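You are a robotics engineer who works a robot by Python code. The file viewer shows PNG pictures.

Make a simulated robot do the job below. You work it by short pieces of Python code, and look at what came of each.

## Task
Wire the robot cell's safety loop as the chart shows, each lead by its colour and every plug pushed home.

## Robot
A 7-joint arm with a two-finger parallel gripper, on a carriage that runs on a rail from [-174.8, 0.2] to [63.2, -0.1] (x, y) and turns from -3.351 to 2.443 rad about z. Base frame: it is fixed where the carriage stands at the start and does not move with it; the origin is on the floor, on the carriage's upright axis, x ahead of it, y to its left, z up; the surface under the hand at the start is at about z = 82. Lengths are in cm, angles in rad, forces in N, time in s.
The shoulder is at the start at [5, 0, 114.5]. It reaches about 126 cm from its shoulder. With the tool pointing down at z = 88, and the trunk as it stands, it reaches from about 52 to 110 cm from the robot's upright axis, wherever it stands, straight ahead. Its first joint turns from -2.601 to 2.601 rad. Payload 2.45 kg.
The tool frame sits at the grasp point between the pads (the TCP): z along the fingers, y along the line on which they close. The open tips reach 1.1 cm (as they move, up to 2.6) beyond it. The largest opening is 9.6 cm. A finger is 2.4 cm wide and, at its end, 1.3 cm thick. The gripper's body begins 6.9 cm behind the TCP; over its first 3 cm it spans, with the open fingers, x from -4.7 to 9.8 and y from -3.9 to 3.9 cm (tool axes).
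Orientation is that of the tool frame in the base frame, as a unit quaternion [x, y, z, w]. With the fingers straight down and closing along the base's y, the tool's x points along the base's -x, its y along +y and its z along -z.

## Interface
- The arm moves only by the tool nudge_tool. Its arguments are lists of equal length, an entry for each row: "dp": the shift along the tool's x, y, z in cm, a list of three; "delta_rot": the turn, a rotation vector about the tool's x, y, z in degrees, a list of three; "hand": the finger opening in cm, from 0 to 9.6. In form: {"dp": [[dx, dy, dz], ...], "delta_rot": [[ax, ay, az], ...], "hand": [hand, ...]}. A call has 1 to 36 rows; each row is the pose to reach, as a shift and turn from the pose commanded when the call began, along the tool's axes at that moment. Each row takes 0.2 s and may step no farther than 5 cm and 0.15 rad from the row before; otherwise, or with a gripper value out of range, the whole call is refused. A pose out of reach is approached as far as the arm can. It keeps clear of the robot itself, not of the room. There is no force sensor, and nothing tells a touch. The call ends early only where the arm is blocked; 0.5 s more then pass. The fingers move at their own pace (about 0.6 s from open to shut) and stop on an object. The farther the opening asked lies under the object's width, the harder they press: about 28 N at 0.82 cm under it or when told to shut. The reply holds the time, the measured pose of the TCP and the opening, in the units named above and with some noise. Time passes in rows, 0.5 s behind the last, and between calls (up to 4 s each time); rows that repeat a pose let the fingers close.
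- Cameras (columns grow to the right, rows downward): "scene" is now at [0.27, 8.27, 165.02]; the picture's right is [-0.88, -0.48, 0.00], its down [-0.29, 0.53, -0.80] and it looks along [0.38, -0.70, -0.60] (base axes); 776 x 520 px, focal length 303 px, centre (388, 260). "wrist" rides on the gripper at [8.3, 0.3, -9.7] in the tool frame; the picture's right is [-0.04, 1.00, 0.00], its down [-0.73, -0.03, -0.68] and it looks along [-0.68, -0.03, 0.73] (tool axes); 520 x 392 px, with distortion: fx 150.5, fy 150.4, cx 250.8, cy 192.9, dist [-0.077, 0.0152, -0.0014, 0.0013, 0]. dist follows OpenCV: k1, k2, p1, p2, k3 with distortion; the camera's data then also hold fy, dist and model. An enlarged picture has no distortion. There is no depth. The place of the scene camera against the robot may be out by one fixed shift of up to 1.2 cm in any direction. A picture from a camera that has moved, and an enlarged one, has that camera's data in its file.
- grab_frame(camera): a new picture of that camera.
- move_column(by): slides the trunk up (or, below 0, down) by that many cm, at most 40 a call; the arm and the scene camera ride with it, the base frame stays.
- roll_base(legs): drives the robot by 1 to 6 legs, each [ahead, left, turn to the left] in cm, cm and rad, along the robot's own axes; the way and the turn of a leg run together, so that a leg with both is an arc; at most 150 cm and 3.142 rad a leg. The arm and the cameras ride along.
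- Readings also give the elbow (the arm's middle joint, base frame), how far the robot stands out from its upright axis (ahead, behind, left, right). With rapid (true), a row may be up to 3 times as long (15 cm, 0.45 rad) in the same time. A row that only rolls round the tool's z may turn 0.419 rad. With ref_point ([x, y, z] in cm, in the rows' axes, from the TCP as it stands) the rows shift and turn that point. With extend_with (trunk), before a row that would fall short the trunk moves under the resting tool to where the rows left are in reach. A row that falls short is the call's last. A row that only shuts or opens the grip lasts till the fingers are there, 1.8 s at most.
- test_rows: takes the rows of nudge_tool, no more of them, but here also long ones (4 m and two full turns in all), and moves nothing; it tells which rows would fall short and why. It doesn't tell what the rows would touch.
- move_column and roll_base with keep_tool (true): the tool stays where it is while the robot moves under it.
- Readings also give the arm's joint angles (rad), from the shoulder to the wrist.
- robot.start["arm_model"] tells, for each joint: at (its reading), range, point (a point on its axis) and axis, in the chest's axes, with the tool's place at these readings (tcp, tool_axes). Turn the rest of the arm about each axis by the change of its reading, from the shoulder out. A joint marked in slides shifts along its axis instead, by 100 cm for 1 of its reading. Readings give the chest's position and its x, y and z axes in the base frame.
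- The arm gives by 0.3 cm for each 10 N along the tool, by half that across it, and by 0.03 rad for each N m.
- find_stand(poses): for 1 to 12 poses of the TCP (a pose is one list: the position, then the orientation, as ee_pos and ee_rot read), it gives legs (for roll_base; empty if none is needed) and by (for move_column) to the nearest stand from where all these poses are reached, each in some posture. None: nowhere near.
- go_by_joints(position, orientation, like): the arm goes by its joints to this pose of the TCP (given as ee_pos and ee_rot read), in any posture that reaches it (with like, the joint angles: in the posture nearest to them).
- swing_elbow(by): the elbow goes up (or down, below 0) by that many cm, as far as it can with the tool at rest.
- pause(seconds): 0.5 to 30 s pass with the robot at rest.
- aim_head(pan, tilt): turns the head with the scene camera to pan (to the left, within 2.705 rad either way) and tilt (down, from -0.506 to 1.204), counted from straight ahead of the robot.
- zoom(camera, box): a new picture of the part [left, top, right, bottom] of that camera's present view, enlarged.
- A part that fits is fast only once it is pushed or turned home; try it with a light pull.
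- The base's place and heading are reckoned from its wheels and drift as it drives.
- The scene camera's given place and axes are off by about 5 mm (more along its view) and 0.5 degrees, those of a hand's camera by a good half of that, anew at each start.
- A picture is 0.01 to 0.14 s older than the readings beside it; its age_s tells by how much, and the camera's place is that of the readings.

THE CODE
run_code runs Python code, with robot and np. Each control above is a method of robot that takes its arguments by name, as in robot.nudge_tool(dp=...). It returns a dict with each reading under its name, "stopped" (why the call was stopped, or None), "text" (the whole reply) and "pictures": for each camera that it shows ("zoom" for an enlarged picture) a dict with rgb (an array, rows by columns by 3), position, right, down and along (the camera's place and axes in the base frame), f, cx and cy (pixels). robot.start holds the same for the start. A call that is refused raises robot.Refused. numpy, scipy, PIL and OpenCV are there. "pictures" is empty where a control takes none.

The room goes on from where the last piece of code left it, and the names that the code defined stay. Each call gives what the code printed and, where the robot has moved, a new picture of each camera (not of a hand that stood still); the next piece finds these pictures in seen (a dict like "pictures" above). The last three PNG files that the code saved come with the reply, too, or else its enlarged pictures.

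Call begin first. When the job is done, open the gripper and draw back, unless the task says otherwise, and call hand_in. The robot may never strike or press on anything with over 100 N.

Request:
begin()

```text
The code runs in /workdir/runs/start0.
t: 0.0
ee_pos: [78.66, -46.22, 123.52]
ee_rot: [-0.001, 1.0, 0.0, 0.0]
width: 9.6
joint angles: [0.56, 1.911, 0.232, 0.232, 0.0, -1.911, -0.56]
elbow: [70.67, -41.17, 141.87]
trunk travel left (down, up): [-65.0, 6.0]
robot x, y, heading: [-0.01, 0.36, 0.0]
stands out: [84.2, 195.8, 23.8, 53.2]
chest position: [0.01, -0.06, 114.54]
chest axes: [[1.0, 0.0, 0.0], [0.0, 1.0, 0.0], [0.0, 0.0, 1.0]]
head pan, tilt: [-1.072, 0.642]
at 0 s; pictures: scene, wrist
```

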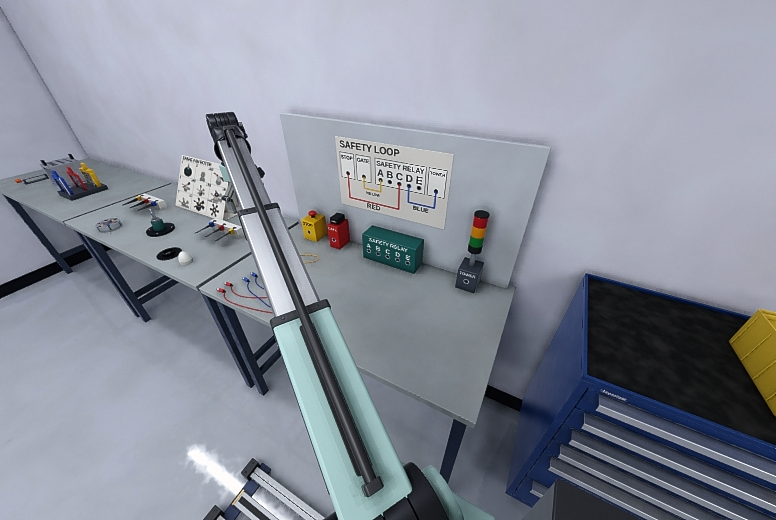

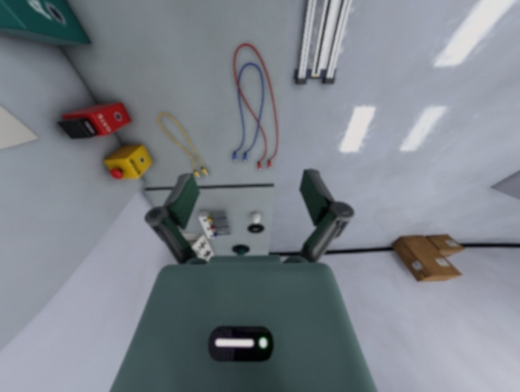

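```python
print(robot.start.keys())
print(robot.start['arm_model'])
for k,v in robot.start['pictures'].items():
    print(k,{a:b for a,b in v.items() if a!='rgb'})
from PIL import Image
r=robot.zoom(camera='scene',box=[325,125,465,235]); Image.fromarray(r['pictures']['zoom']['rgb']).save('a.png')
print(r['text'])
r=robot.zoom(camera='scene',box=[290,195,500,305]); Image.fromarray(r['pictures']['zoom']['rgb']).save('b.png')
r=robot.zoom(camera='wrist',box=[140,30,300,190]); Image.fromarray(r['pictures']['zoom']['rgb']).save('c.png')
print({a:b for a,b in r['pictures']['zoom'].items() if a!='rgb'},r['pictures']['zoom']['rgb'].shape)
```

```text
dict_keys(['stopped', 'text', 't', 'ee_pos', 'ee_rot', 'width', 'joint angles', 'elbow', 'trunk travel left (down, up)', 'robot x, y, heading', 'stands out', 'chest position', 'chest axes', 'head pan, tilt', 'pictures', 'arm_model'])
{'at': [0.56043, 1.91061, 0.23161, 0.23161, 0.0, -1.91061, -0.56025], 'range': [[-2.56563, 2.56563], [0.66323, 2.40855], [0.0, 0.29671], [0.0, 0.29671], [-2.86234, 2.86234], [-2.00713, 2.00713], [-3.00197, 3.00197]], 'point': [[5.0, 0.0, -13.0], [5.0, 0.0, 0.0], [50.66, -28.65, 19.05], [70.75, -41.26, 27.44], [70.75, -41.26, 27.44], [78.74, -46.27, 30.78], [78.74, -46.27, 24.28]], 'axis': [[0.0, 0.0, -1.0], [-0.5315, -0.8471, 0.0], [0.7986, -0.5011, 0.3333], [0.7986, -0.5011, 0.3333], [0.7986, -0.5011, 0.3333], [-0.5315, -0.8471, 0.0001], [0.0, -0.0001, -1.0]], 'slides': [False, False, True, True, False, False, False], 'tcp': [78.74, -46.27, 9.12], 'tool_axes': [[-1.0, 0.0001, 0.0], [0.0001, 1.0, -0.0001], [0.0, -0.0001, -1.0]]}
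scene {'position': array([  0.27,   8.27, 165.02]), 'right': array([-0.8778, -0.479 ,  0.    ]), 'down': array([-0.2866,  0.5252, -0.8012]), 'along': array([ 0.3838, -0.7033, -0.5983]), 'f': 302.6, 'cx': 388.0, 'cy': 260.0, 'age_s': 0.018}
wrist {'position': array([ 70.35, -45.92, 133.36]), 'right': array([ 0.0401,  0.9992, -0.0023]), 'down': array([ 0.7337, -0.0279,  0.679 ]), 'along': array([ 0.6783, -0.0289, -0.7342]), 'f': 150.5, 'cx': 250.8, 'cy': 192.9, 'fy': 150.4, 'dist': array([-0.077 ,  0.0152, -0.0014,  0.0013,  0.    ]), 'model': 'radial', 'age_s': 0.028}
4.73 times; it has an f, cx and cy of its own
{'position': array([ 70.35, -45.92, 133.36]), 'right': array([ 0.0401,  0.9992, -0.0023]), 'down': array([ 0.7337, -0.0279,  0.679 ]), 'along': array([ 0.6783, -0.0289, -0.7342]), 'f': 334.0, 'cx': 337.1, 'cy': 397.8, 'age_s': 0.028} (392, 520, 3)
at 0 s; pictures: a.png, b.png, c.png
```

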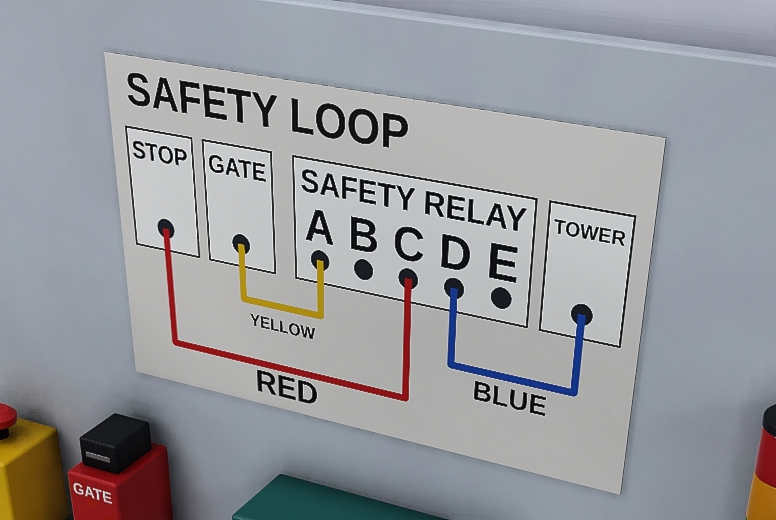

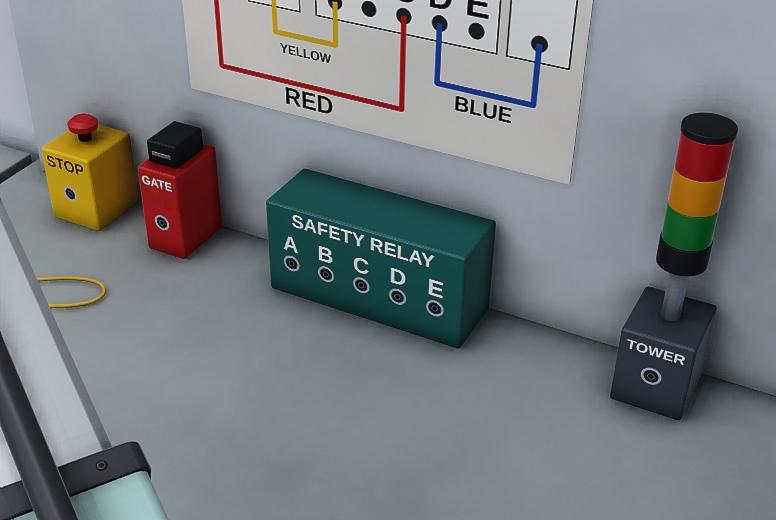

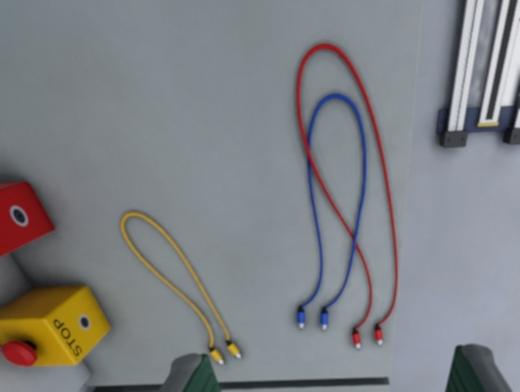

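```python
import cv2
from scipy.spatial.transform import Rotation as Rot
np.set_printoptions(precision=2,suppress=True,linewidth=150)
def ray(p,u,v):
    if 'dist' in p and p.get('dist') is not None:
        K=np.array([[p['f'],0,p['cx']],[0,p['fy'],p['cy']],[0,0,1]])
        x,y=cv2.undistortPointsIter(np.array([[[u,v]]],float),K,np.array(p['dist'],float),None,None,(3,100,1e-9))[0,0]
    else:
        x,y=(u-p['cx'])/p['f'],(v-p['cy'])/p['f']
    d=x*np.array(p['right'])+y*np.array(p['down'])+np.array(p['along'])
    return np.array(p['position']),d/np.linalg.norm(d)
def onplane(p,u,v,val,ax=2):
    o,d=ray(p,u,v); return o+d*(val-o[ax])/d[ax]
def proj(p,X):
    X=np.array(X,float)-p['position']
    c=np.array([X@p['right'],X@p['down'],X@p['along']])
    if 'dist' in p and p.get('dist') is not None:
        K=np.array([[p['f'],0,p['cx']],[0,p['fy'],p['cy']],[0,0,1]])
        return cv2.projectPoints(c[None],np.zeros(3),np.zeros(3),K,np.array(p['dist'],float))[0][0,0]
    return np.array([p['cx']+p['f']*c[0]/c[2],p['cy']+p['f']*c[1]/c[2]])
def tri(rays):
    A=np.zeros((3,3));b=np.zeros(3)
    for o,d in rays:
        M=np.eye(3)-np.outer(d,d);A+=M;b+=M@o
    X=np.linalg.solve(A,b)
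    return X,[float(np.linalg.norm(np.cross(X-o,d))) for o,d in rays]
def save(p,n,s=1):
    im=Image.fromarray(p['rgb'])
    if s!=1: im=im.resize((int(im.width*s),int(im.height*s)),Image.BICUBIC)
    im.save(n)
def zoom(cam,box,n=None,s=1):
    p=robot.zoom(camera=cam,box=[float(b) for b in box])['pictures']['zoom']
    if n: save(p,n,s)
    return p
zw=r['pictures']['zoom']
for n,uv in dict(y1=(217,356),y2=(234,349),b1=(301,318),b2=(324,319),r1=(356,338),r2=(378,335),rl=(325,46),bl=(335,96),yl=(130,214),edge=(388,380),edge2=(423,0)).items():
    print(n,onplane(zw,*uv,82.5))
zs=zoom('scene',[290,195,500,305])
for n,uv in dict(relBL=(272,288),relBR=(459,347),relBRb=(490,310),stopBR=(98,230),gateBR=(184,259),gateBL=(150,248),towBL=(611,398),towBR=(680,419)).items():
    print(n,onplane(zs,*uv,82))
print(tri([ray(zs,70,194),ray(zw,85,322)]),tri([ray(zs,162,222),ray(zw,19,215)]))
```

```text
y1 [105.9  -69.83  82.5 ]
y2 [104.48 -66.28  82.5 ]
b1 [ 98.65 -53.31  82.5 ]
b2 [ 98.99 -49.42  82.5 ]
r1 [102.99 -43.98  82.5 ]
r2 [102.52 -40.1   82.5 ]
rl [ 66.98 -47.17  82.5 ]
bl [ 70.92 -46.3   82.5 ]
yl [ 81.83 -75.02  82.5 ]
edge [112.93 -37.68  82.5 ]
edge2 [ 64.25 -37.31  82.5 ]
relBL [ 64.35 -85.56  82.  ]
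relBR [ 38.88 -86.17  82.  ]
relBRb [ 38.53 -94.48  82.  ]
stopBR [ 92.05 -85.51  82.  ]
gateBR [ 77.81 -85.48  82.  ]
gateBL [ 83.25 -85.4   82.  ]
towBL [ 20.38 -86.12  82.  ]
towBR [ 12.73 -86.43  82.  ]
(array([ 95.64, -85.86,  86.92]), [0.6110568348839771, 0.6110568348839613]) (array([ 80.39, -85.63,  87.27]), [0.4755014321265314, 0.4755014321265425])
at 0 s; pictures: 005_zoom.png
```

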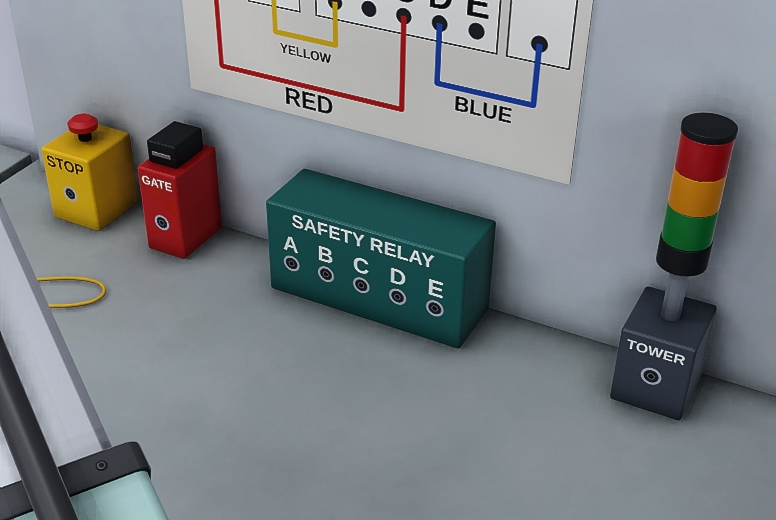

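```python
r=robot.roll_base(legs=[[48,0,0]],keep_tool=True)
print(r['text'])
r=robot.aim_head(pan=-1.3,tilt=0.75)
print(r['text'])
```

```text
t: 5.8
ee_pos: [79.13, -46.22, 123.55]
ee_rot: [-0.001, 1.0, 0.0, 0.0]
width: 9.6
joint angles: [0.77, 2.005, 0.136, 0.136, 0.0, -2.005, -0.77]
elbow: [72.78, -39.59, 140.84]
trunk travel left (down, up): [-65.0, 6.0]
robot x, y, heading: [26.57, 0.14, 0.002]
stands out: [58.0, 222.1, 23.8, 53.2]
chest position: [26.37, -0.02, 114.51]
chest axes: [[1.0, 0.0, -0.0003], [0.0, 1.0, 0.0], [0.0003, 0.0, 1.0]]
head pan, tilt: [-1.072, 0.642]
cut short: leg 1
t: 6.9
ee_pos: [79.09, -46.23, 123.55]
ee_rot: [-0.001, 1.0, 0.0, 0.0]
width: 9.6
joint angles: [0.77, 2.005, 0.136, 0.136, 0.0, -2.005, -0.77]
elbow: [72.78, -39.59, 140.84]
trunk travel left (down, up): [-65.0, 6.0]
robot x, y, heading: [26.56, 0.14, 0.002]
stands out: [57.9, 222.1, 22.0, 53.2]
chest position: [26.33, -0.02, 114.51]
chest axes: [[1.0, 0.0, 0.0], [0.0, 1.0, 0.0], [0.0, 0.0, 1.0]]
head pan, tilt: [-1.302, 0.749]
at 7 s; pictures: scene, wrist
```

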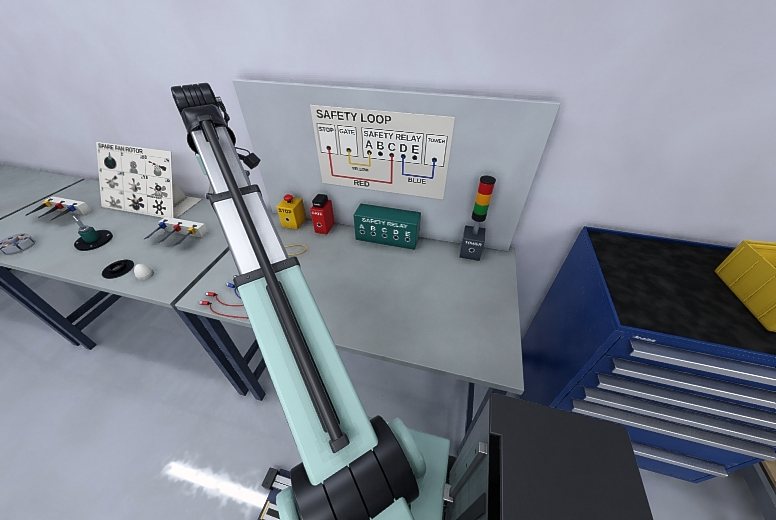

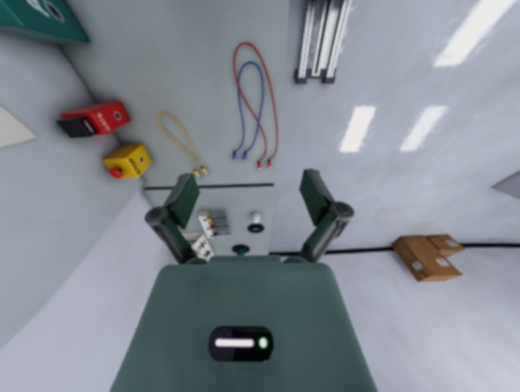

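```python
r=robot.roll_base(legs=[[22,0,0]])
print(r['text'])
```

```text
t: 8.9
ee_pos: [100.94, -46.2, 123.66]
ee_rot: [-0.001, 1.0, 0.0, 0.0]
width: 9.6
joint angles: [0.77, 2.005, 0.136, 0.136, 0.0, -2.005, -0.77]
elbow: [94.2, -39.95, 141.1]
trunk travel left (down, up): [-65.0, 6.0]
robot x, y, heading: [48.28, 0.37, -0.003]
stands out: [57.9, 244.0, 22.0, 53.2]
chest position: [48.17, -0.01, 114.51]
chest axes: [[1.0, 0.0001, 0.0001], [-0.0001, 1.0, -0.0001], [-0.0001, 0.0001, 1.0]]
head pan, tilt: [-1.302, 0.749]
at 9 s; pictures: scene, wrist
```

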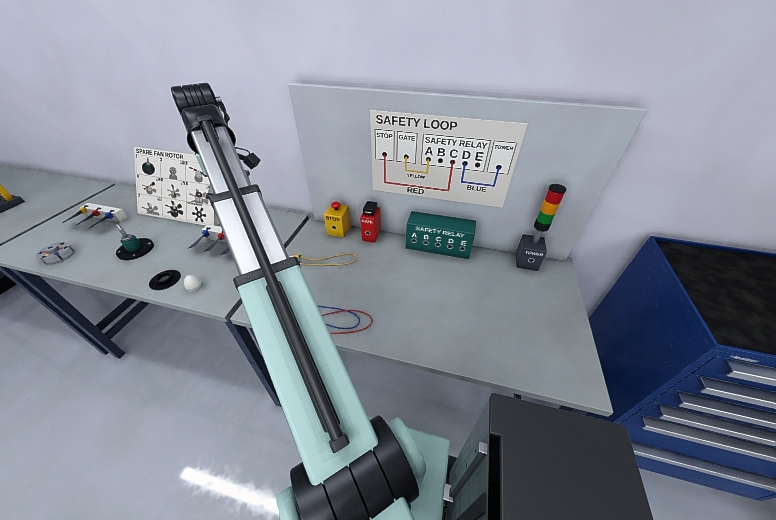

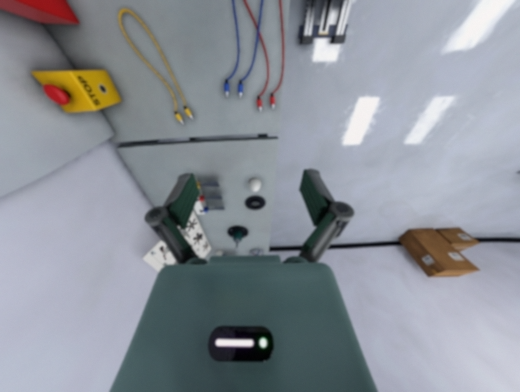

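```python
S={'r':r,'hand':9.6}
def RT(yaw,tilt=0,roll=0):
    # yaw: heading (deg) of tool -x ; tilt: fingers lean forward
    R0=Rot.from_matrix(np.diag([-1.,1,-1]))
    return Rot.from_euler('z',yaw,degrees=True)*Rot.from_euler('x',roll,degrees=True)*Rot.from_euler('y',-tilt,degrees=True)*R0
def pose(r=None):
    r=r or S['r']
    return np.array(r['ee_pos'],float),Rot.from_quat(r['ee_rot'])
def ypr(R):
    e=(R*Rot.from_matrix(np.diag([-1.,1,-1])).inv()).as_euler('ZXY',degrees=True)
    return np.array([e[0],-e[2],e[1]])
def rows_for(p0,R0,wps,step=3.0,astep=0.1):
    dp=[];dr=[]
    pa,Ra=p0,R0
    for pb,Rb in wps:
        pb=np.array(pb,float)
        rv=(Ra.inv()*Rb).as_rotvec()
        n=int(max(1,np.ceil(np.linalg.norm(pb-pa)/step),np.ceil(np.linalg.norm(rv)/astep)))
        for i in range(1,n+1):
            p=pa+(pb-pa)*i/n; R=Ra*Rot.from_rotvec(rv*i/n)
            dp.append(p);dr.append(R)
        pa,Ra=pb,Rb
    return dp,dr
def send(p0,R0,P,Rs,hand):
    for i in range(0,len(P),36):
        pp=P[i:i+36];rr=Rs[i:i+36]
        r=robot.nudge_tool(dp=[R0.inv().apply(p-p0).tolist() for p in pp],delta_rot=[(R0.inv()*R).as_rotvec(degrees=True).tolist() for R in rr],hand=[float(hand)]*len(pp))
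        S['r']=r
        if r['stopped'] or 'short' in r['text']:
            print('!!',r['text']); S['cmd']=pose(); return r
        p0,R0=pp[-1],rr[-1]
        S['cmd']=(p0,R0)
    return r
def path(wps,hand=None,step=3.0,astep=0.1,sync=False,hold=1):
    if hand is None: hand=S['hand']
    S['hand']=hand
    if sync or 'cmd' not in S: S['cmd']=pose()
    p0,R0=S['cmd']
    P,Rs=rows_for(p0,R0,wps,step,astep)
    P+= [P[-1]]*hold; Rs+=[Rs[-1]]*hold
    return send(p0,R0,P,Rs,hand)
def go(p,R=None,**k):
    if R is None: R=S['cmd'][1]
    return path([(p,R)],**k)
def rel(d,**k):
    return go(S['cmd'][0]+np.array(d,float),**k)
def st():
    p,R=pose(); print('pos',p,'ypr',ypr(R),'w',S['r']['width'],'cmd',S['cmd'][0],ypr(S['cmd'][1]),'j',S['r']['joint angles'],'t',S['r']['t'])
print(RT(0,20).as_matrix(),ypr(RT(30,20,5)))
r=go([102,-62,100],RT(0,0)); st()
print(r['pictures'].keys())
for i in range(6):
    q=robot.pause(seconds=0.5); print(q['ee_pos'],q['ee_rot'],q['width'])
q=robot.grab_frame(camera='wrist'); print(q.keys(),q['text'])
```

```text
[[-0.94  0.    0.34]
 [ 0.    1.    0.  ]
 [-0.34  0.   -0.94]] [30. 20.  5.]
pos [101.84 -62.16  99.99] ypr [0.11 0.   0.11] w 9.6 cmd [102. -62. 100.] [-0. -0.  0.] j [0.906, 1.66, 0.166, 0.166, 0.0, -1.662, -0.906] t 11.4
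dict_keys([])
[101.87, -62.21, 99.97] [-0.001, 1.0, 0.0, 0.0] 9.6
[101.87, -62.21, 99.98] [-0.001, 1.0, 0.0, 0.0] 9.6
[101.87, -62.2, 99.98] [-0.001, 1.0, 0.0, 0.0] 9.6
[101.87, -62.2, 99.98] [-0.001, 1.0, 0.0, 0.0] 9.6
[101.87, -62.2, 99.98] [-0.001, 1.0, 0.0, 0.0] 9.6
[101.87, -62.21, 99.98] [-0.001, 1.0, 0.0, 0.0] 9.6
dict_keys(['stopped', 'text', 'taken', 'pictures']) taken
at 14 s; pictures: scene, wrist
```

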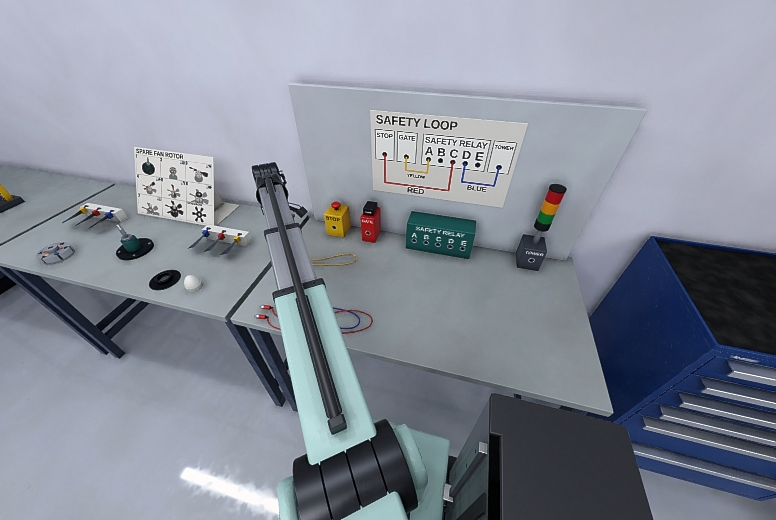

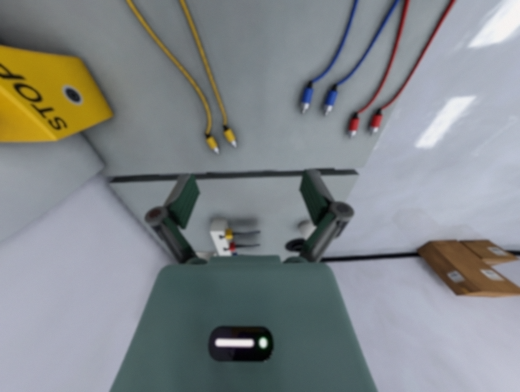

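```python
V={}
def wz(X,half=35,n=None,s=1.5,cam='wrist',name=None):
    p=robot.grab_frame(camera=cam)['pictures'][cam]
    u,v=proj(p,X)
    H,W=p['rgb'].shape[:2]
    hw=half*W/H
    u=np.clip(u,hw,W-hw);v=np.clip(v,half,H-half)
    z=zoom(cam,[u-hw,v-half,u+hw,v+half],n,s)
    z['ee']=pose()
    if name: V[name]=z
    return z
z=wz([105,-68,82.5],33,'a.png',name='y0')
z=wz([101,-47,82.5],45,'b.png',name='br0')
go([104,-68,90],RT(-15,0),sync=True); st()
z=wz([105,-68,82.5],33,'c.png',name='y1')
```

```text
pos [104.15 -67.95  89.92] ypr [-15.17   0.14  -0.21] w 9.6 cmd [104. -68.  90.] [-15.  -0.   0.] j [0.927, 1.536, 0.194, 0.194, -0.003, -1.532, -0.663] t 15.8
at 16 s; pictures: scene, wrist, a.png, b.png, c.png
```

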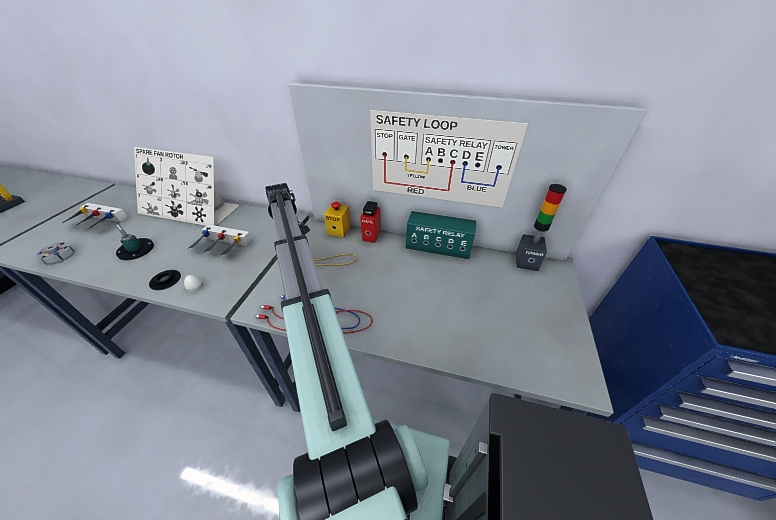

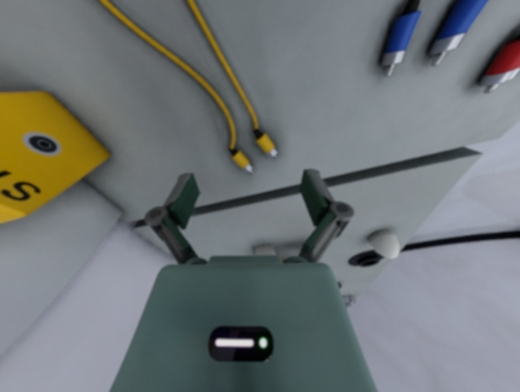

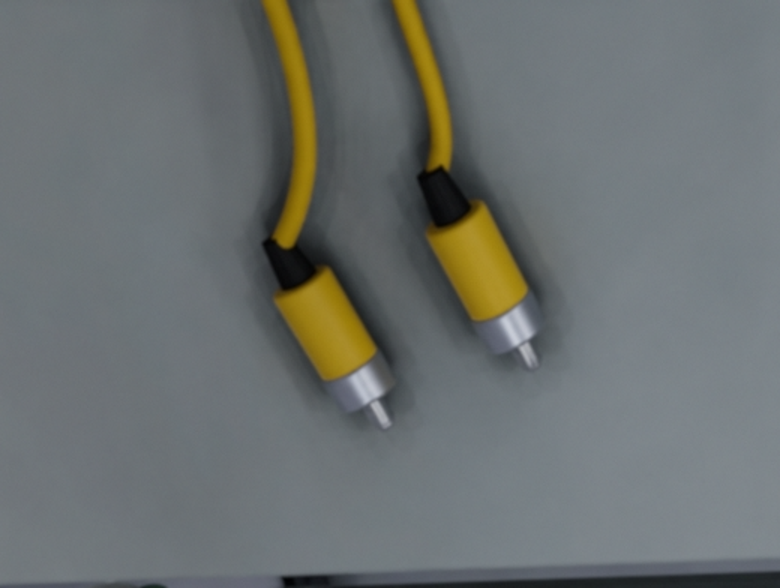

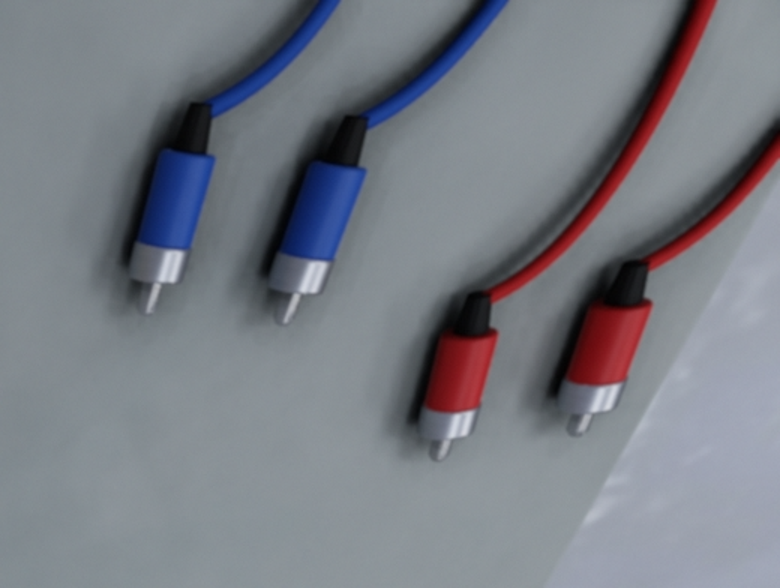

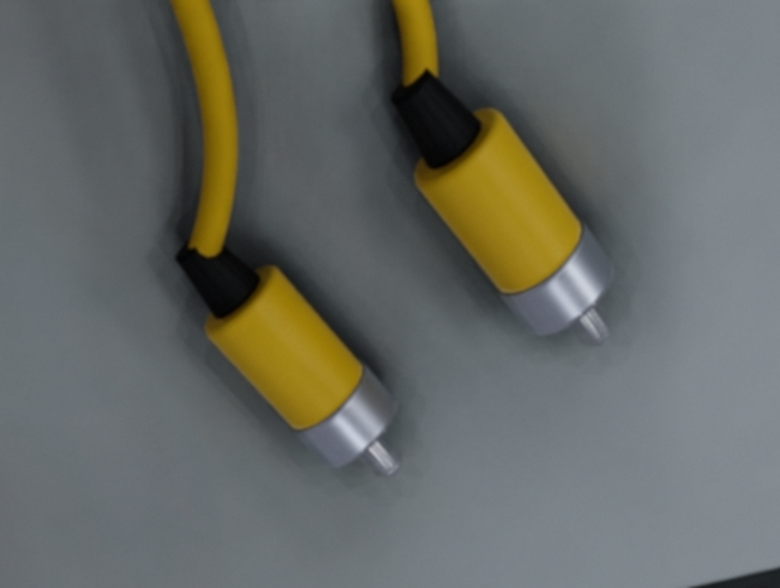

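```python
def R15(n,u,v,s=1.5): return ray(V[n],(u+0.5)/s-0.5,(v+0.5)/s-0.5)
for nm,a,b in [('tip1',(386,425),(390,468)),('tip2',(533,363),(599,336)),('boot1',(279,243),(200,256)),('boot2',(431,174),(411,88))]:
    print(nm,tri([R15('y0',*a),R15('y1',*b)]))
go([112,-68,91],RT(0,-15),sync=True); st()
z=wz([105,-68,82.5],40,'a.png',name='y2')
go([104,-72,92],RT(-70,0),sync=True); st()
z=wz([105,-68,82.5],40,'b.png',name='y3')
```

```text
tip1 (array([108.11, -68.95,  82.08]), [0.00706448764253473, 0.007064487642533261])
tip2 (array([106.55, -65.24,  82.38]), [0.001821377194655822, 0.0018213771946721223])
boot1 (array([103.76, -70.48,  82.03]), [0.015656654661110814, 0.01565665466112369])
boot2 (array([102.4 , -66.92,  82.12]), [0.03834342500668361, 0.038343425006633354])
pos [112.   -68.04  91.05] ypr [ -0.27 -15.06   0.31] w 9.6 cmd [112. -68.  91.] [  0. -15.   0.] j [0.813, 1.545, 0.239, 0.239, -0.188, -1.728, -0.822] t 17.2
pos [103.99 -71.96  91.93] ypr [-69.73   0.28   0.2 ] w 9.6 cmd [104. -72.  92.] [-70.  -0.   0.] j [0.956, 1.562, 0.209, 0.209, 0.0, -1.557, 0.26] t 20.2
at 20 s; pictures: scene, wrist, a.png, b.png
```

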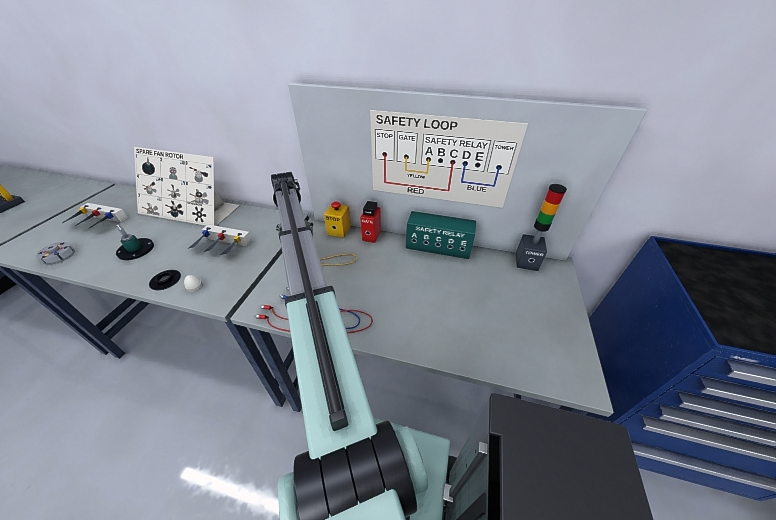

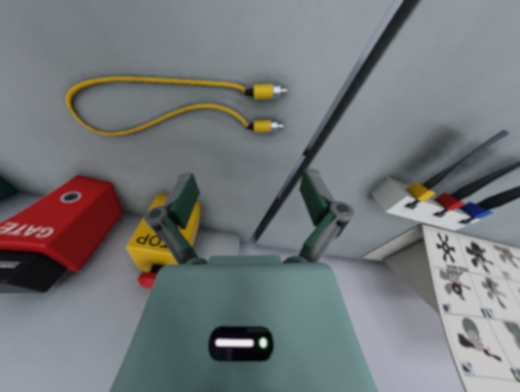

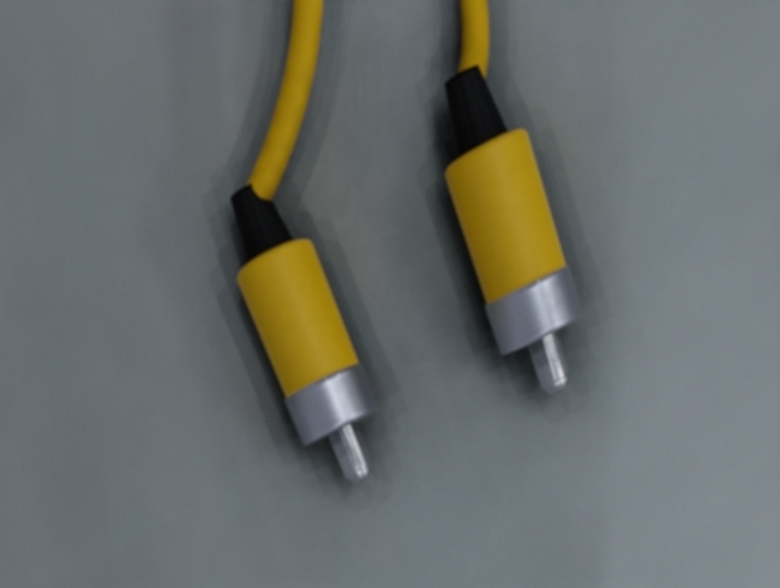

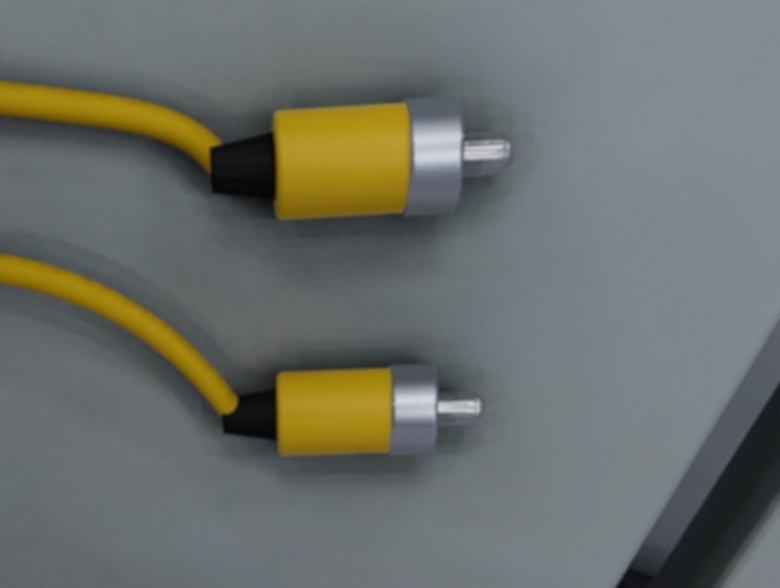

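```python
obs={'tip1':dict(y0=(386,426),y1=(391,469),y2=(358,477),y3=(482,409)),
'tip2':dict(y0=(533,364),y1=(599,336),y2=(556,388),y3=(513,154)),
'boot1':dict(y0=(279,243),y1=(200,256),y2=(248,193),y3=(225,415)),
'boot2':dict(y0=(431,174),y1=(411,88),y2=(462,76),y3=(213,169))}
PT={}
for k,o in obs.items():
    X,e=tri([R15(n,*uv) for n,uv in o.items()]);PT[k]=X;print(k,X,np.array(e))
for i in '12':
    d=PT['tip'+i]-PT['boot'+i];print(np.linalg.norm(d),np.degrees(np.arctan2(d[1],d[0])))
z0=(PT['tip1'][2]+PT['boot1'][2])/2
def op(n,u,v,z):
    o,d=R15(n,u,v);return o+d*(z-o[2])/d[2]
T=op('y3',482,409,z0)
for u in (437,392,277,225): print(u,np.linalg.norm(op('y3',u,411,z0)-T))
def dia(n,a,b,X):
    (o,d1),(o,d2)=R15(n,*a),R15(n,*b); return 2*np.linalg.norm(X-o)*np.sin(np.arccos(d1@d2)/2)
print(dia('y3',(335,369),(335,455),(PT['tip1']+PT['boot1'])/2),dia('y3',(340,106),(340,217),(PT['tip2']+PT['boot2'])/2),dia('y3',(415,364),(415,456),(PT['tip1']+PT['boot1'])/2),dia('y3',(460,394),(460,425),PT['tip1']))
print(dia('y2',(262,335),(336,300),(PT['tip1']+PT['boot1'])/2))
go([96,-76,90],RT(-90,15),sync=True); st()
z=wz([95.6,-85.8,87],33,'a.png',name='stop0')
```

```text
tip1 [107.45 -68.76  83.07] [0.15 0.02 0.14 0.3 ]
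tip2 [106.23 -65.26  82.87] [0.13 0.03 0.13 0.27]
boot1 [103.21 -70.18  83.21] [0.13 0.05 0.21 0.37]
boot2 [101.95 -66.81  83.24] [0.15 0.02 0.18 0.33]
4.476488485110156 18.6078407754149
4.5627356528158645 19.98611099930314
437 0.7892191279071024
392 1.5824228681447094
277 3.6097688380520165
225 4.526324282848652
1.3884400552011094 1.3958366049956 1.474056434265846 0.5045662707617461
1.341230471398037
pos [ 96.03 -76.08  90.27] ypr [-90.01  15.03  -0.08] w 9.6 cmd [ 96. -76.  90.] [-90.  15.   0.] j [1.025, 1.529, 0.182, 0.182, -0.141, -1.307, 0.569] t 21.6
at 22 s; pictures: scene, wrist, a.png
```

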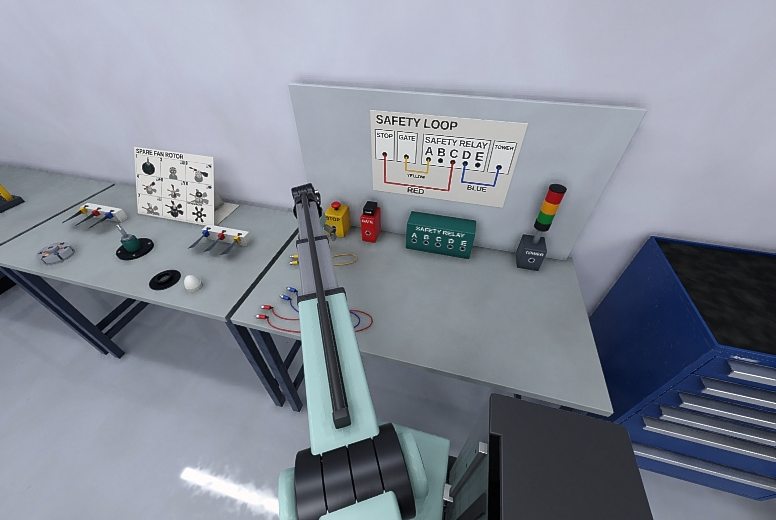

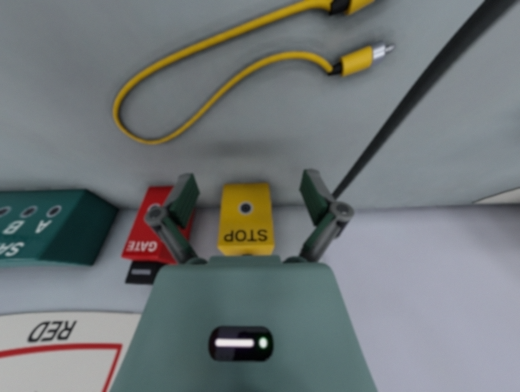

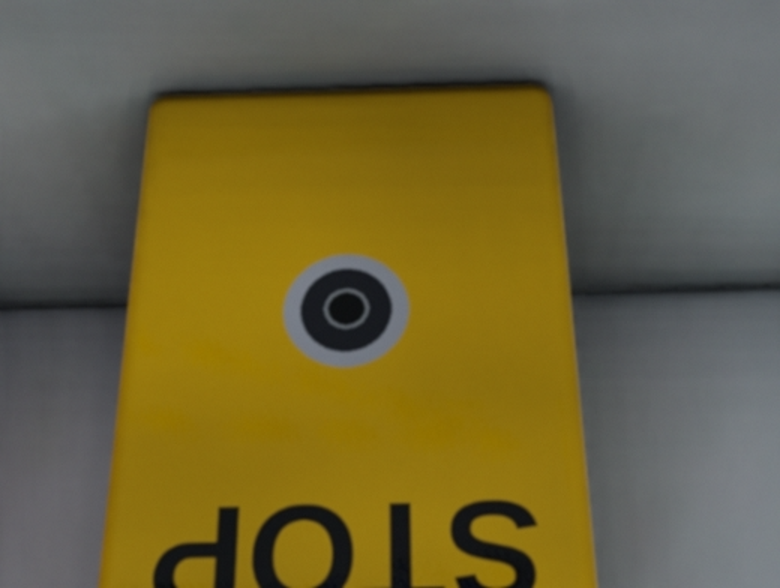

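```python
def projN(p,X):
    X=np.asarray(X,float)-p['position']
    c=np.stack([X@p['right'],X@p['down'],X@p['along']],-1)
    return np.stack([p['cx']+p['f']*c[...,0]/c[...,2],p['cy']+p['f']*c[...,1]/c[...,2]],-1)
def rect(p,X,e1,e2,h1,h2=None,res=0.02):
    h2=h2 or h1
    a=np.arange(-round(h1/res),round(h1/res)+1)*res;b=np.arange(-round(h2/res),round(h2/res)+1)*res
    G=np.array(X)+a[None,:,None]*np.array(e1)+b[:,None,None]*np.array(e2)
    uv=projN(p,G).astype(np.float32)
    return cv2.remap(p['rgb'],uv[...,0],uv[...,1],cv2.INTER_CUBIC)
E1=np.array([-1.,0,0]);E2=np.array([0,0,-1.])
def findsock(p,X,h=2.6,res=0.02):
    im=rect(p,X,E1,E2,h,res=res)
    g=cv2.GaussianBlur(im[...,2].astype(np.float32),(0,0),1)
    best=None
    for sc in np.arange(0.88,1.13,0.02):
        n=int(1.2/res);a=np.arange(-n,n+1)*res;rr=np.hypot(a[None],a[:,None])/sc
        T=np.where(rr<0.79,0.15,np.where(rr<1.1,1,0.3)).astype(np.float32);T[rr<0.3]=0;T[(rr>0.33)&(rr<0.4)]=0.6
        T=cv2.GaussianBlur(T,(0,0),1.2)
        m=cv2.matchTemplate(g,T,cv2.TM_CCOEFF_NORMED)
        _,mx,_,(i,j)=cv2.minMaxLoc(m)
        if best is None or mx>best[0]:
            di=dj=0
            if 0<i<m.shape[1]-1 and 0<j<m.shape[0]-1:
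                di=0.5*(m[j,i-1]-m[j,i+1])/(m[j,i-1]-2*mx+m[j,i+1]);dj=0.5*(m[j-1,i]-m[j+1,i])/(m[j-1,i]-2*mx+m[j+1,i])
            best=(mx,i+di+n,j+dj+n,sc)
    mx,i,j,sc=best;c=(im.shape[0]-1)/2
    Y=np.array(X)+(i-c)*res*E1+(j-c)*res*E2
    cv2.drawMarker(im,(int(round(i)),int(round(j))),(0,255,0),cv2.MARKER_CROSS,10,1)
    return projN(p,Y),Y,mx,sc,im
SK={'STOP':np.array([95.6,-85.8,87.]),'GATE':np.array([80.4,-85.7,87.2])}
OB=[];ims=[]
def obsock(names,half=33):
    for n in names:
        z=wz(SK[n],half)
        uv,Y,mx,sc,im=findsock(z,SK[n])
        print(n,Y,round(mx,2),round(sc,2)); ims.append(im)
        OB.append(dict(n=n,p=z,uv=uv,q=mx))
def sheet(ims,n,cols=5):
    h,w=ims[0].shape[:2];rows=-(-len(ims)//cols)
    o=np.zeros((rows*h,cols*w,3),np.uint8)
    for i,m in enumerate(ims): o[i//cols*h:i//cols*h+h,i%cols*w:i%cols*w+w]=m
    Image.fromarray(o).save(n)
obsock(['STOP'])
for p,R in [([88,-77,94],RT(-90,15)),([93,-78,95],RT(-130,5)),([84,-78,95],RT(-50,5)),([88,-77,94],RT(-90,30,25)),([88,-77,94],RT(-90,30,-25)),([88,-78,98],RT(-90,0))]:
    go(p,R,sync=True,hold=2); obsock(['STOP','GATE'])
sheet(ims,'a.png')
```

```text
STOP [ 94.83 -85.8   87.32] 0.93 0.98
STOP [ 94.51 -85.8   87.53] 0.89 0.96
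GATE [ 80.18 -85.7   87.6 ] 0.84 0.96
STOP [ 94.58 -85.8   87.25] 0.92 0.98
GATE [ 80.06 -85.7   87.41] 0.93 0.98
STOP [ 94.36 -85.8   87.71] 0.91 0.96
GATE [ 80.   -85.7   87.77] 0.94 0.96
STOP [ 94.44 -85.8   87.24] 0.93 0.96
GATE [ 80.81 -85.7   87.9 ] 0.24 1.02
STOP [ 96.4 -85.8  85.6] 0.23 1.12
GATE [ 80.19 -85.7   87.57] 0.94 0.98
STOP [ 94.52 -85.8   87.76] 0.92 0.96
GATE [ 80.18 -85.7   87.89] 0.94 0.96
at 36 s; pictures: scene, wrist, a.png
```

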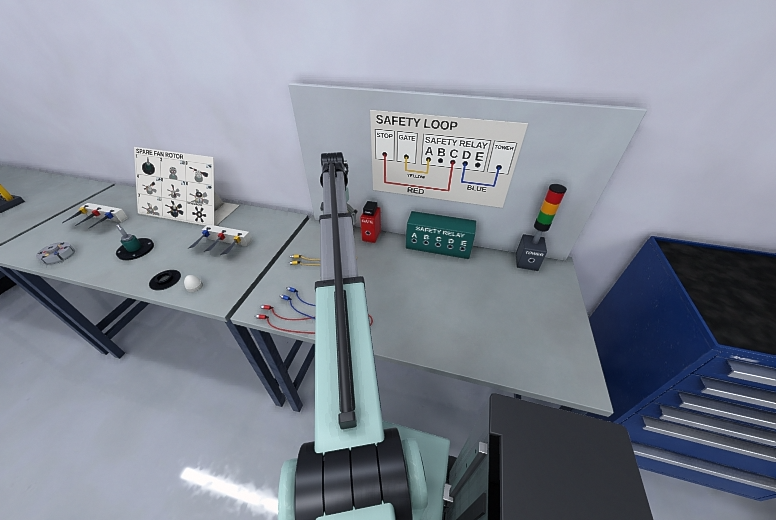

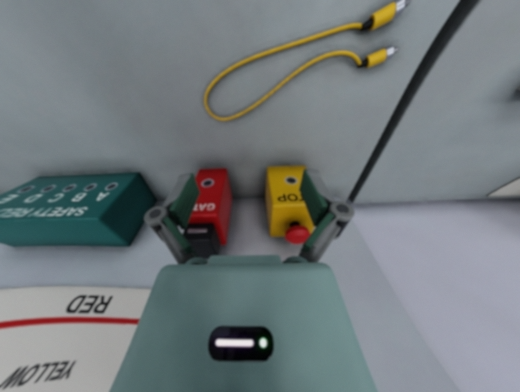

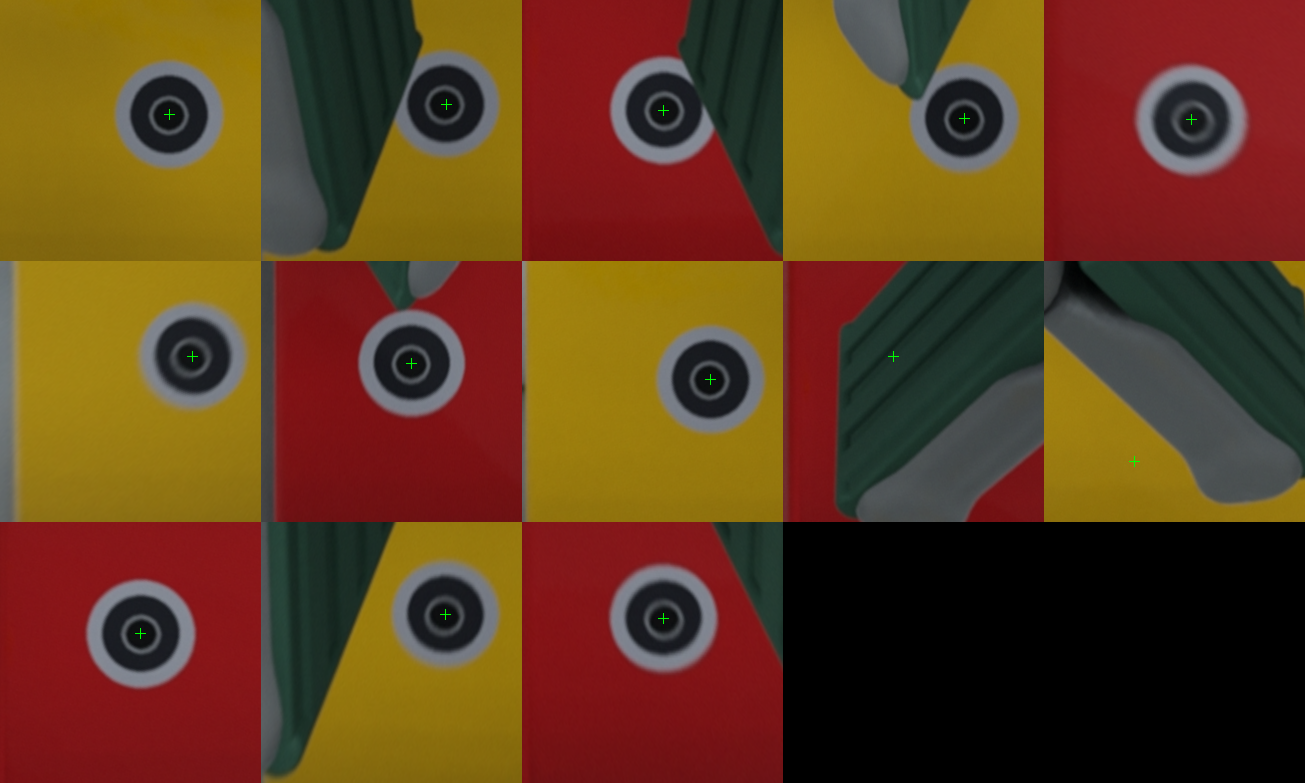

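```python
SK['STOP']=np.array([94.5,-85.8,87.4]);SK['GATE']=np.array([80.1,-85.8,87.6])
for n,uv in dict(A=(291,263),B=(325,274),C=(361,285),D=(397,297),E=(434,308),TOWER=(651,376)).items():
    SK[n]=onplane(zs,*uv,-86,1); print(n,SK[n])
    SK[n][1]=-85.8;SK[n][2]=87.5
ims=[]
for p,R,ns in [([58,-77,92],RT(-90,15),'ACD'),([50,-80,93],RT(-90,15),'ACD'),([47,-78,94],RT(-55,15),'ACD'),([56,-78,94],RT(-125,15),'ACD'),([16,-78,91],RT(-90,15),['TOWER']),([20,-78,91],RT(-125,15),['TOWER']),([13,-78,92],RT(-55,15),['TOWER'])]:
    go(p,R,sync=True,hold=2); obsock(ns)
sheet(ims,'a.png')
```

```text
A [ 61.63 -86.    86.47]
B [ 56.82 -86.    86.46]
C [ 51.86 -86.    86.55]
D [ 47.05 -86.    86.49]
E [ 42.24 -86.    86.63]
TOWER [ 16.59 -86.    86.87]
A [ 60.23 -85.8   87.42] 0.98 0.98
C [ 50.91 -85.8   87.45] 0.98 0.98
D [ 47.39 -85.8   86.85] 0.19 1.12
A [ 60.23 -85.8   87.46] 0.47 0.9
C [ 50.77 -85.8   87.45] 0.98 0.98
D [ 46.13 -85.8   87.45] 0.98 0.98
A [ 61.81 -85.8   87.67] 0.28 1.12
C [ 50.64 -85.8   87.64] 0.98 0.96
D [ 46.05 -85.8   87.62] 0.98 0.96
A [ 60.23 -85.8   87.4 ] 0.88 1.0
C [ 50.76 -85.8   87.42] 0.98 1.0
D [ 46.05 -85.8   87.42] 0.98 1.0
TOWER [ 15.9  -85.8   87.22] 0.99 0.98
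TOWER [ 15.8  -85.8   87.26] 0.99 0.98
TOWER [ 15.63 -85.8   87.43] 0.98 0.96
at 53 s; pictures: scene, wrist, a.png
```

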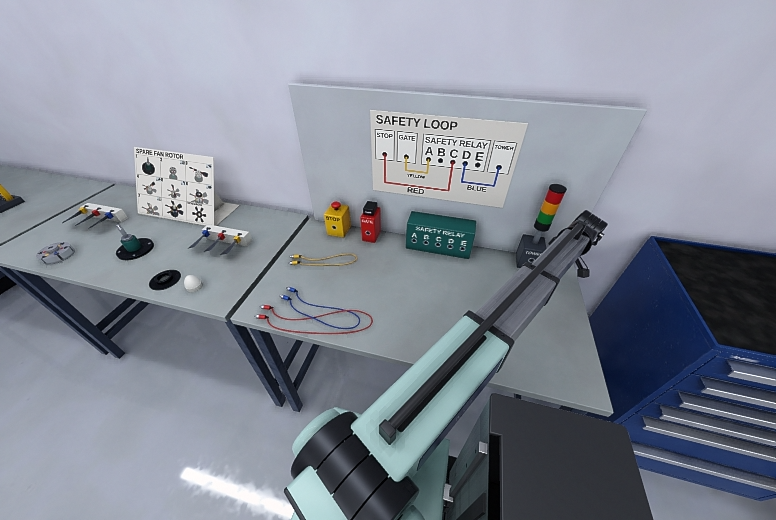

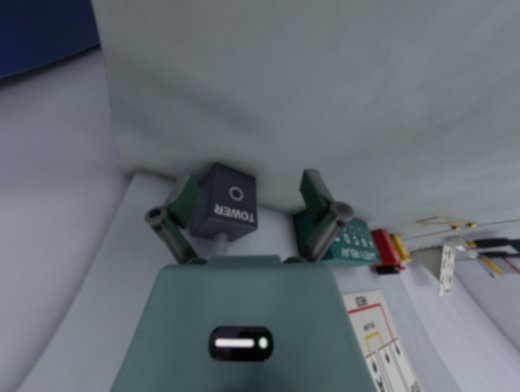

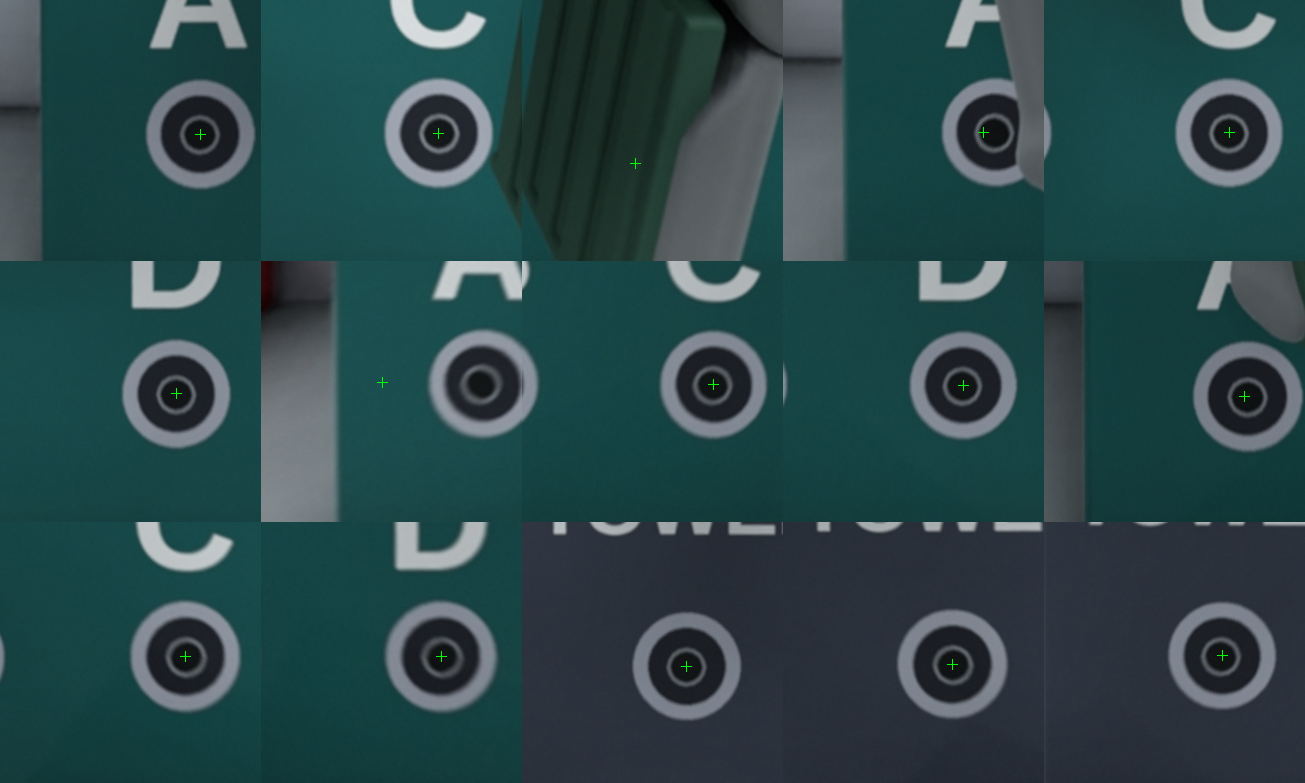

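```python
from scipy.optimize import least_squares
SK['A'][0]=60.15
for o in OB:
    if o['n']=='A':
        uv,Y,mx,sc,im=findsock(o['p'],SK['A']); o['uv']=uv;o['q']=mx;print(Y,mx)
def corr(p,c):
    q=dict(p);M=np.stack([p['right'],p['down'],p['along']],1)
    U,_,Vt=np.linalg.svd(M);M=U@Vt
    q['position']=p['position']+M@c[:3]
    M2=M@Rot.from_rotvec(c[3:6]).as_matrix()
    q['right'],q['down'],q['along']=M2.T
    if len(c)>6: q['f']=p['f']*(1+c[6])
    return q
data=[(o['n'],o['p'],o['uv'],1.0) for o in OB if o['q']>0.8]
for k,o in obs.items():
    for n,uv in o.items(): data.append((k,V[n],(np.array(uv)+.5)/1.5-.5,0.4 if 'tip' in k else 0.25))
names=sorted(set(d[0] for d in data));X0={**SK,**PT}
def res(x,raw=False):
    c=x[:6];P=dict(zip(names,x[6:].reshape(-1,3)));out=[]
    for n,p,uv,w in data:
        o,d=ray(corr(p,c),*uv);e=np.cross(P[n]-o,d)
        out.append(e if raw else e*w/0.02)
    if raw: return np.array(out)
    return np.concatenate(out+[c[:3]/0.3,c[3:]/0.005])
sol=least_squares(res,np.concatenate([np.zeros(6)]+[X0[n] for n in names]))
CAL=sol.x[:6];print(CAL[:3],np.degrees(CAL[3:]))
cov=np.linalg.inv(sol.jac.T@sol.jac);sd=np.sqrt(np.diag(cov));print(sd[:3],np.degrees(sd[3:6]))
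FP=dict(zip(names,sol.x[6:].reshape(-1,3)))
e=np.linalg.norm(res(sol.x,True),axis=1)
for i,n in enumerate(names): print(n,FP[n],sd[6+3*i:9+3*i],np.array([ee for ee,d in zip(e,data) if d[0]==n]))
for o in OB[::4]:
    p=o['p'];t,R=p['ee'];print(R.inv().apply(p['position']-t),R.inv().apply(p['along']),p['age_s'])
```

```text
[ 60.24 -85.8   87.42] 0.9824298620223999
[ 60.02 -85.8   87.46] 0.8330523371696472
[ 59.8  -85.8   87.66] 0.9692702889442444
[ 60.17 -85.8   87.4 ] 0.9830613136291504
[ 0.13 -0.12 -0.24] [ 0.41  0.29 -0.01]
[0.05 0.05 0.04] [0.09 0.11 0.07]
A [ 60.56 -85.96  87.  ] [0.02 0.03 0.04] [0.01 0.04 0.02 0.03]
C [ 51.   -85.93  87.04] [0.02 0.02 0.04] [0.   0.05 0.02 0.03]
D [ 46.25 -85.93  87.04] [0.02 0.03 0.04] [0.05 0.03 0.02]
GATE [ 80.09 -86.    86.97] [0.02 0.03 0.04] [0.09 0.06 0.05 0.04 0.03]
STOP [ 95.   -85.98  86.95] [0.02 0.02 0.04] [0.05 0.07 0.07 0.02 0.06 0.07]
TOWER [ 16.04 -86.01  86.86] [0.02 0.03 0.04] [0.12 0.08 0.06]
boot1 [103.02 -69.94  83.01] [0.05 0.06 0.17] [0.06 0.07 0.07 0.05]
boot2 [101.73 -66.52  83.08] [0.05 0.05 0.17] [0.03 0.02 0.04 0.01]
tip1 [107.29 -68.47  82.89] [0.05 0.03 0.11] [0.02 0.02 0.06 0.03]
tip2 [106.03 -64.93  82.74] [0.05 0.03 0.11] [0.05 0.03 0.05 0.06]
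[ 8.28  0.29 -9.61] [-0.68 -0.03  0.73] 0.018
[ 8.25  0.16 -9.7 ] [-0.68 -0.03  0.73] 0.043
[ 8.33  0.21 -9.65] [-0.68 -0.03  0.73] 0.044
[ 8.14  0.43 -9.81] [-0.68 -0.03  0.74] 0.016
[ 8.35  0.22 -9.67] [-0.68 -0.03  0.73] 0.04
[ 8.35  0.35 -9.77] [-0.68 -0.03  0.73] 0.035
[ 8.28  0.11 -9.96] [-0.68 -0.03  0.73] 0.028
at 53 s; pictures: none, as the robot has not moved
```

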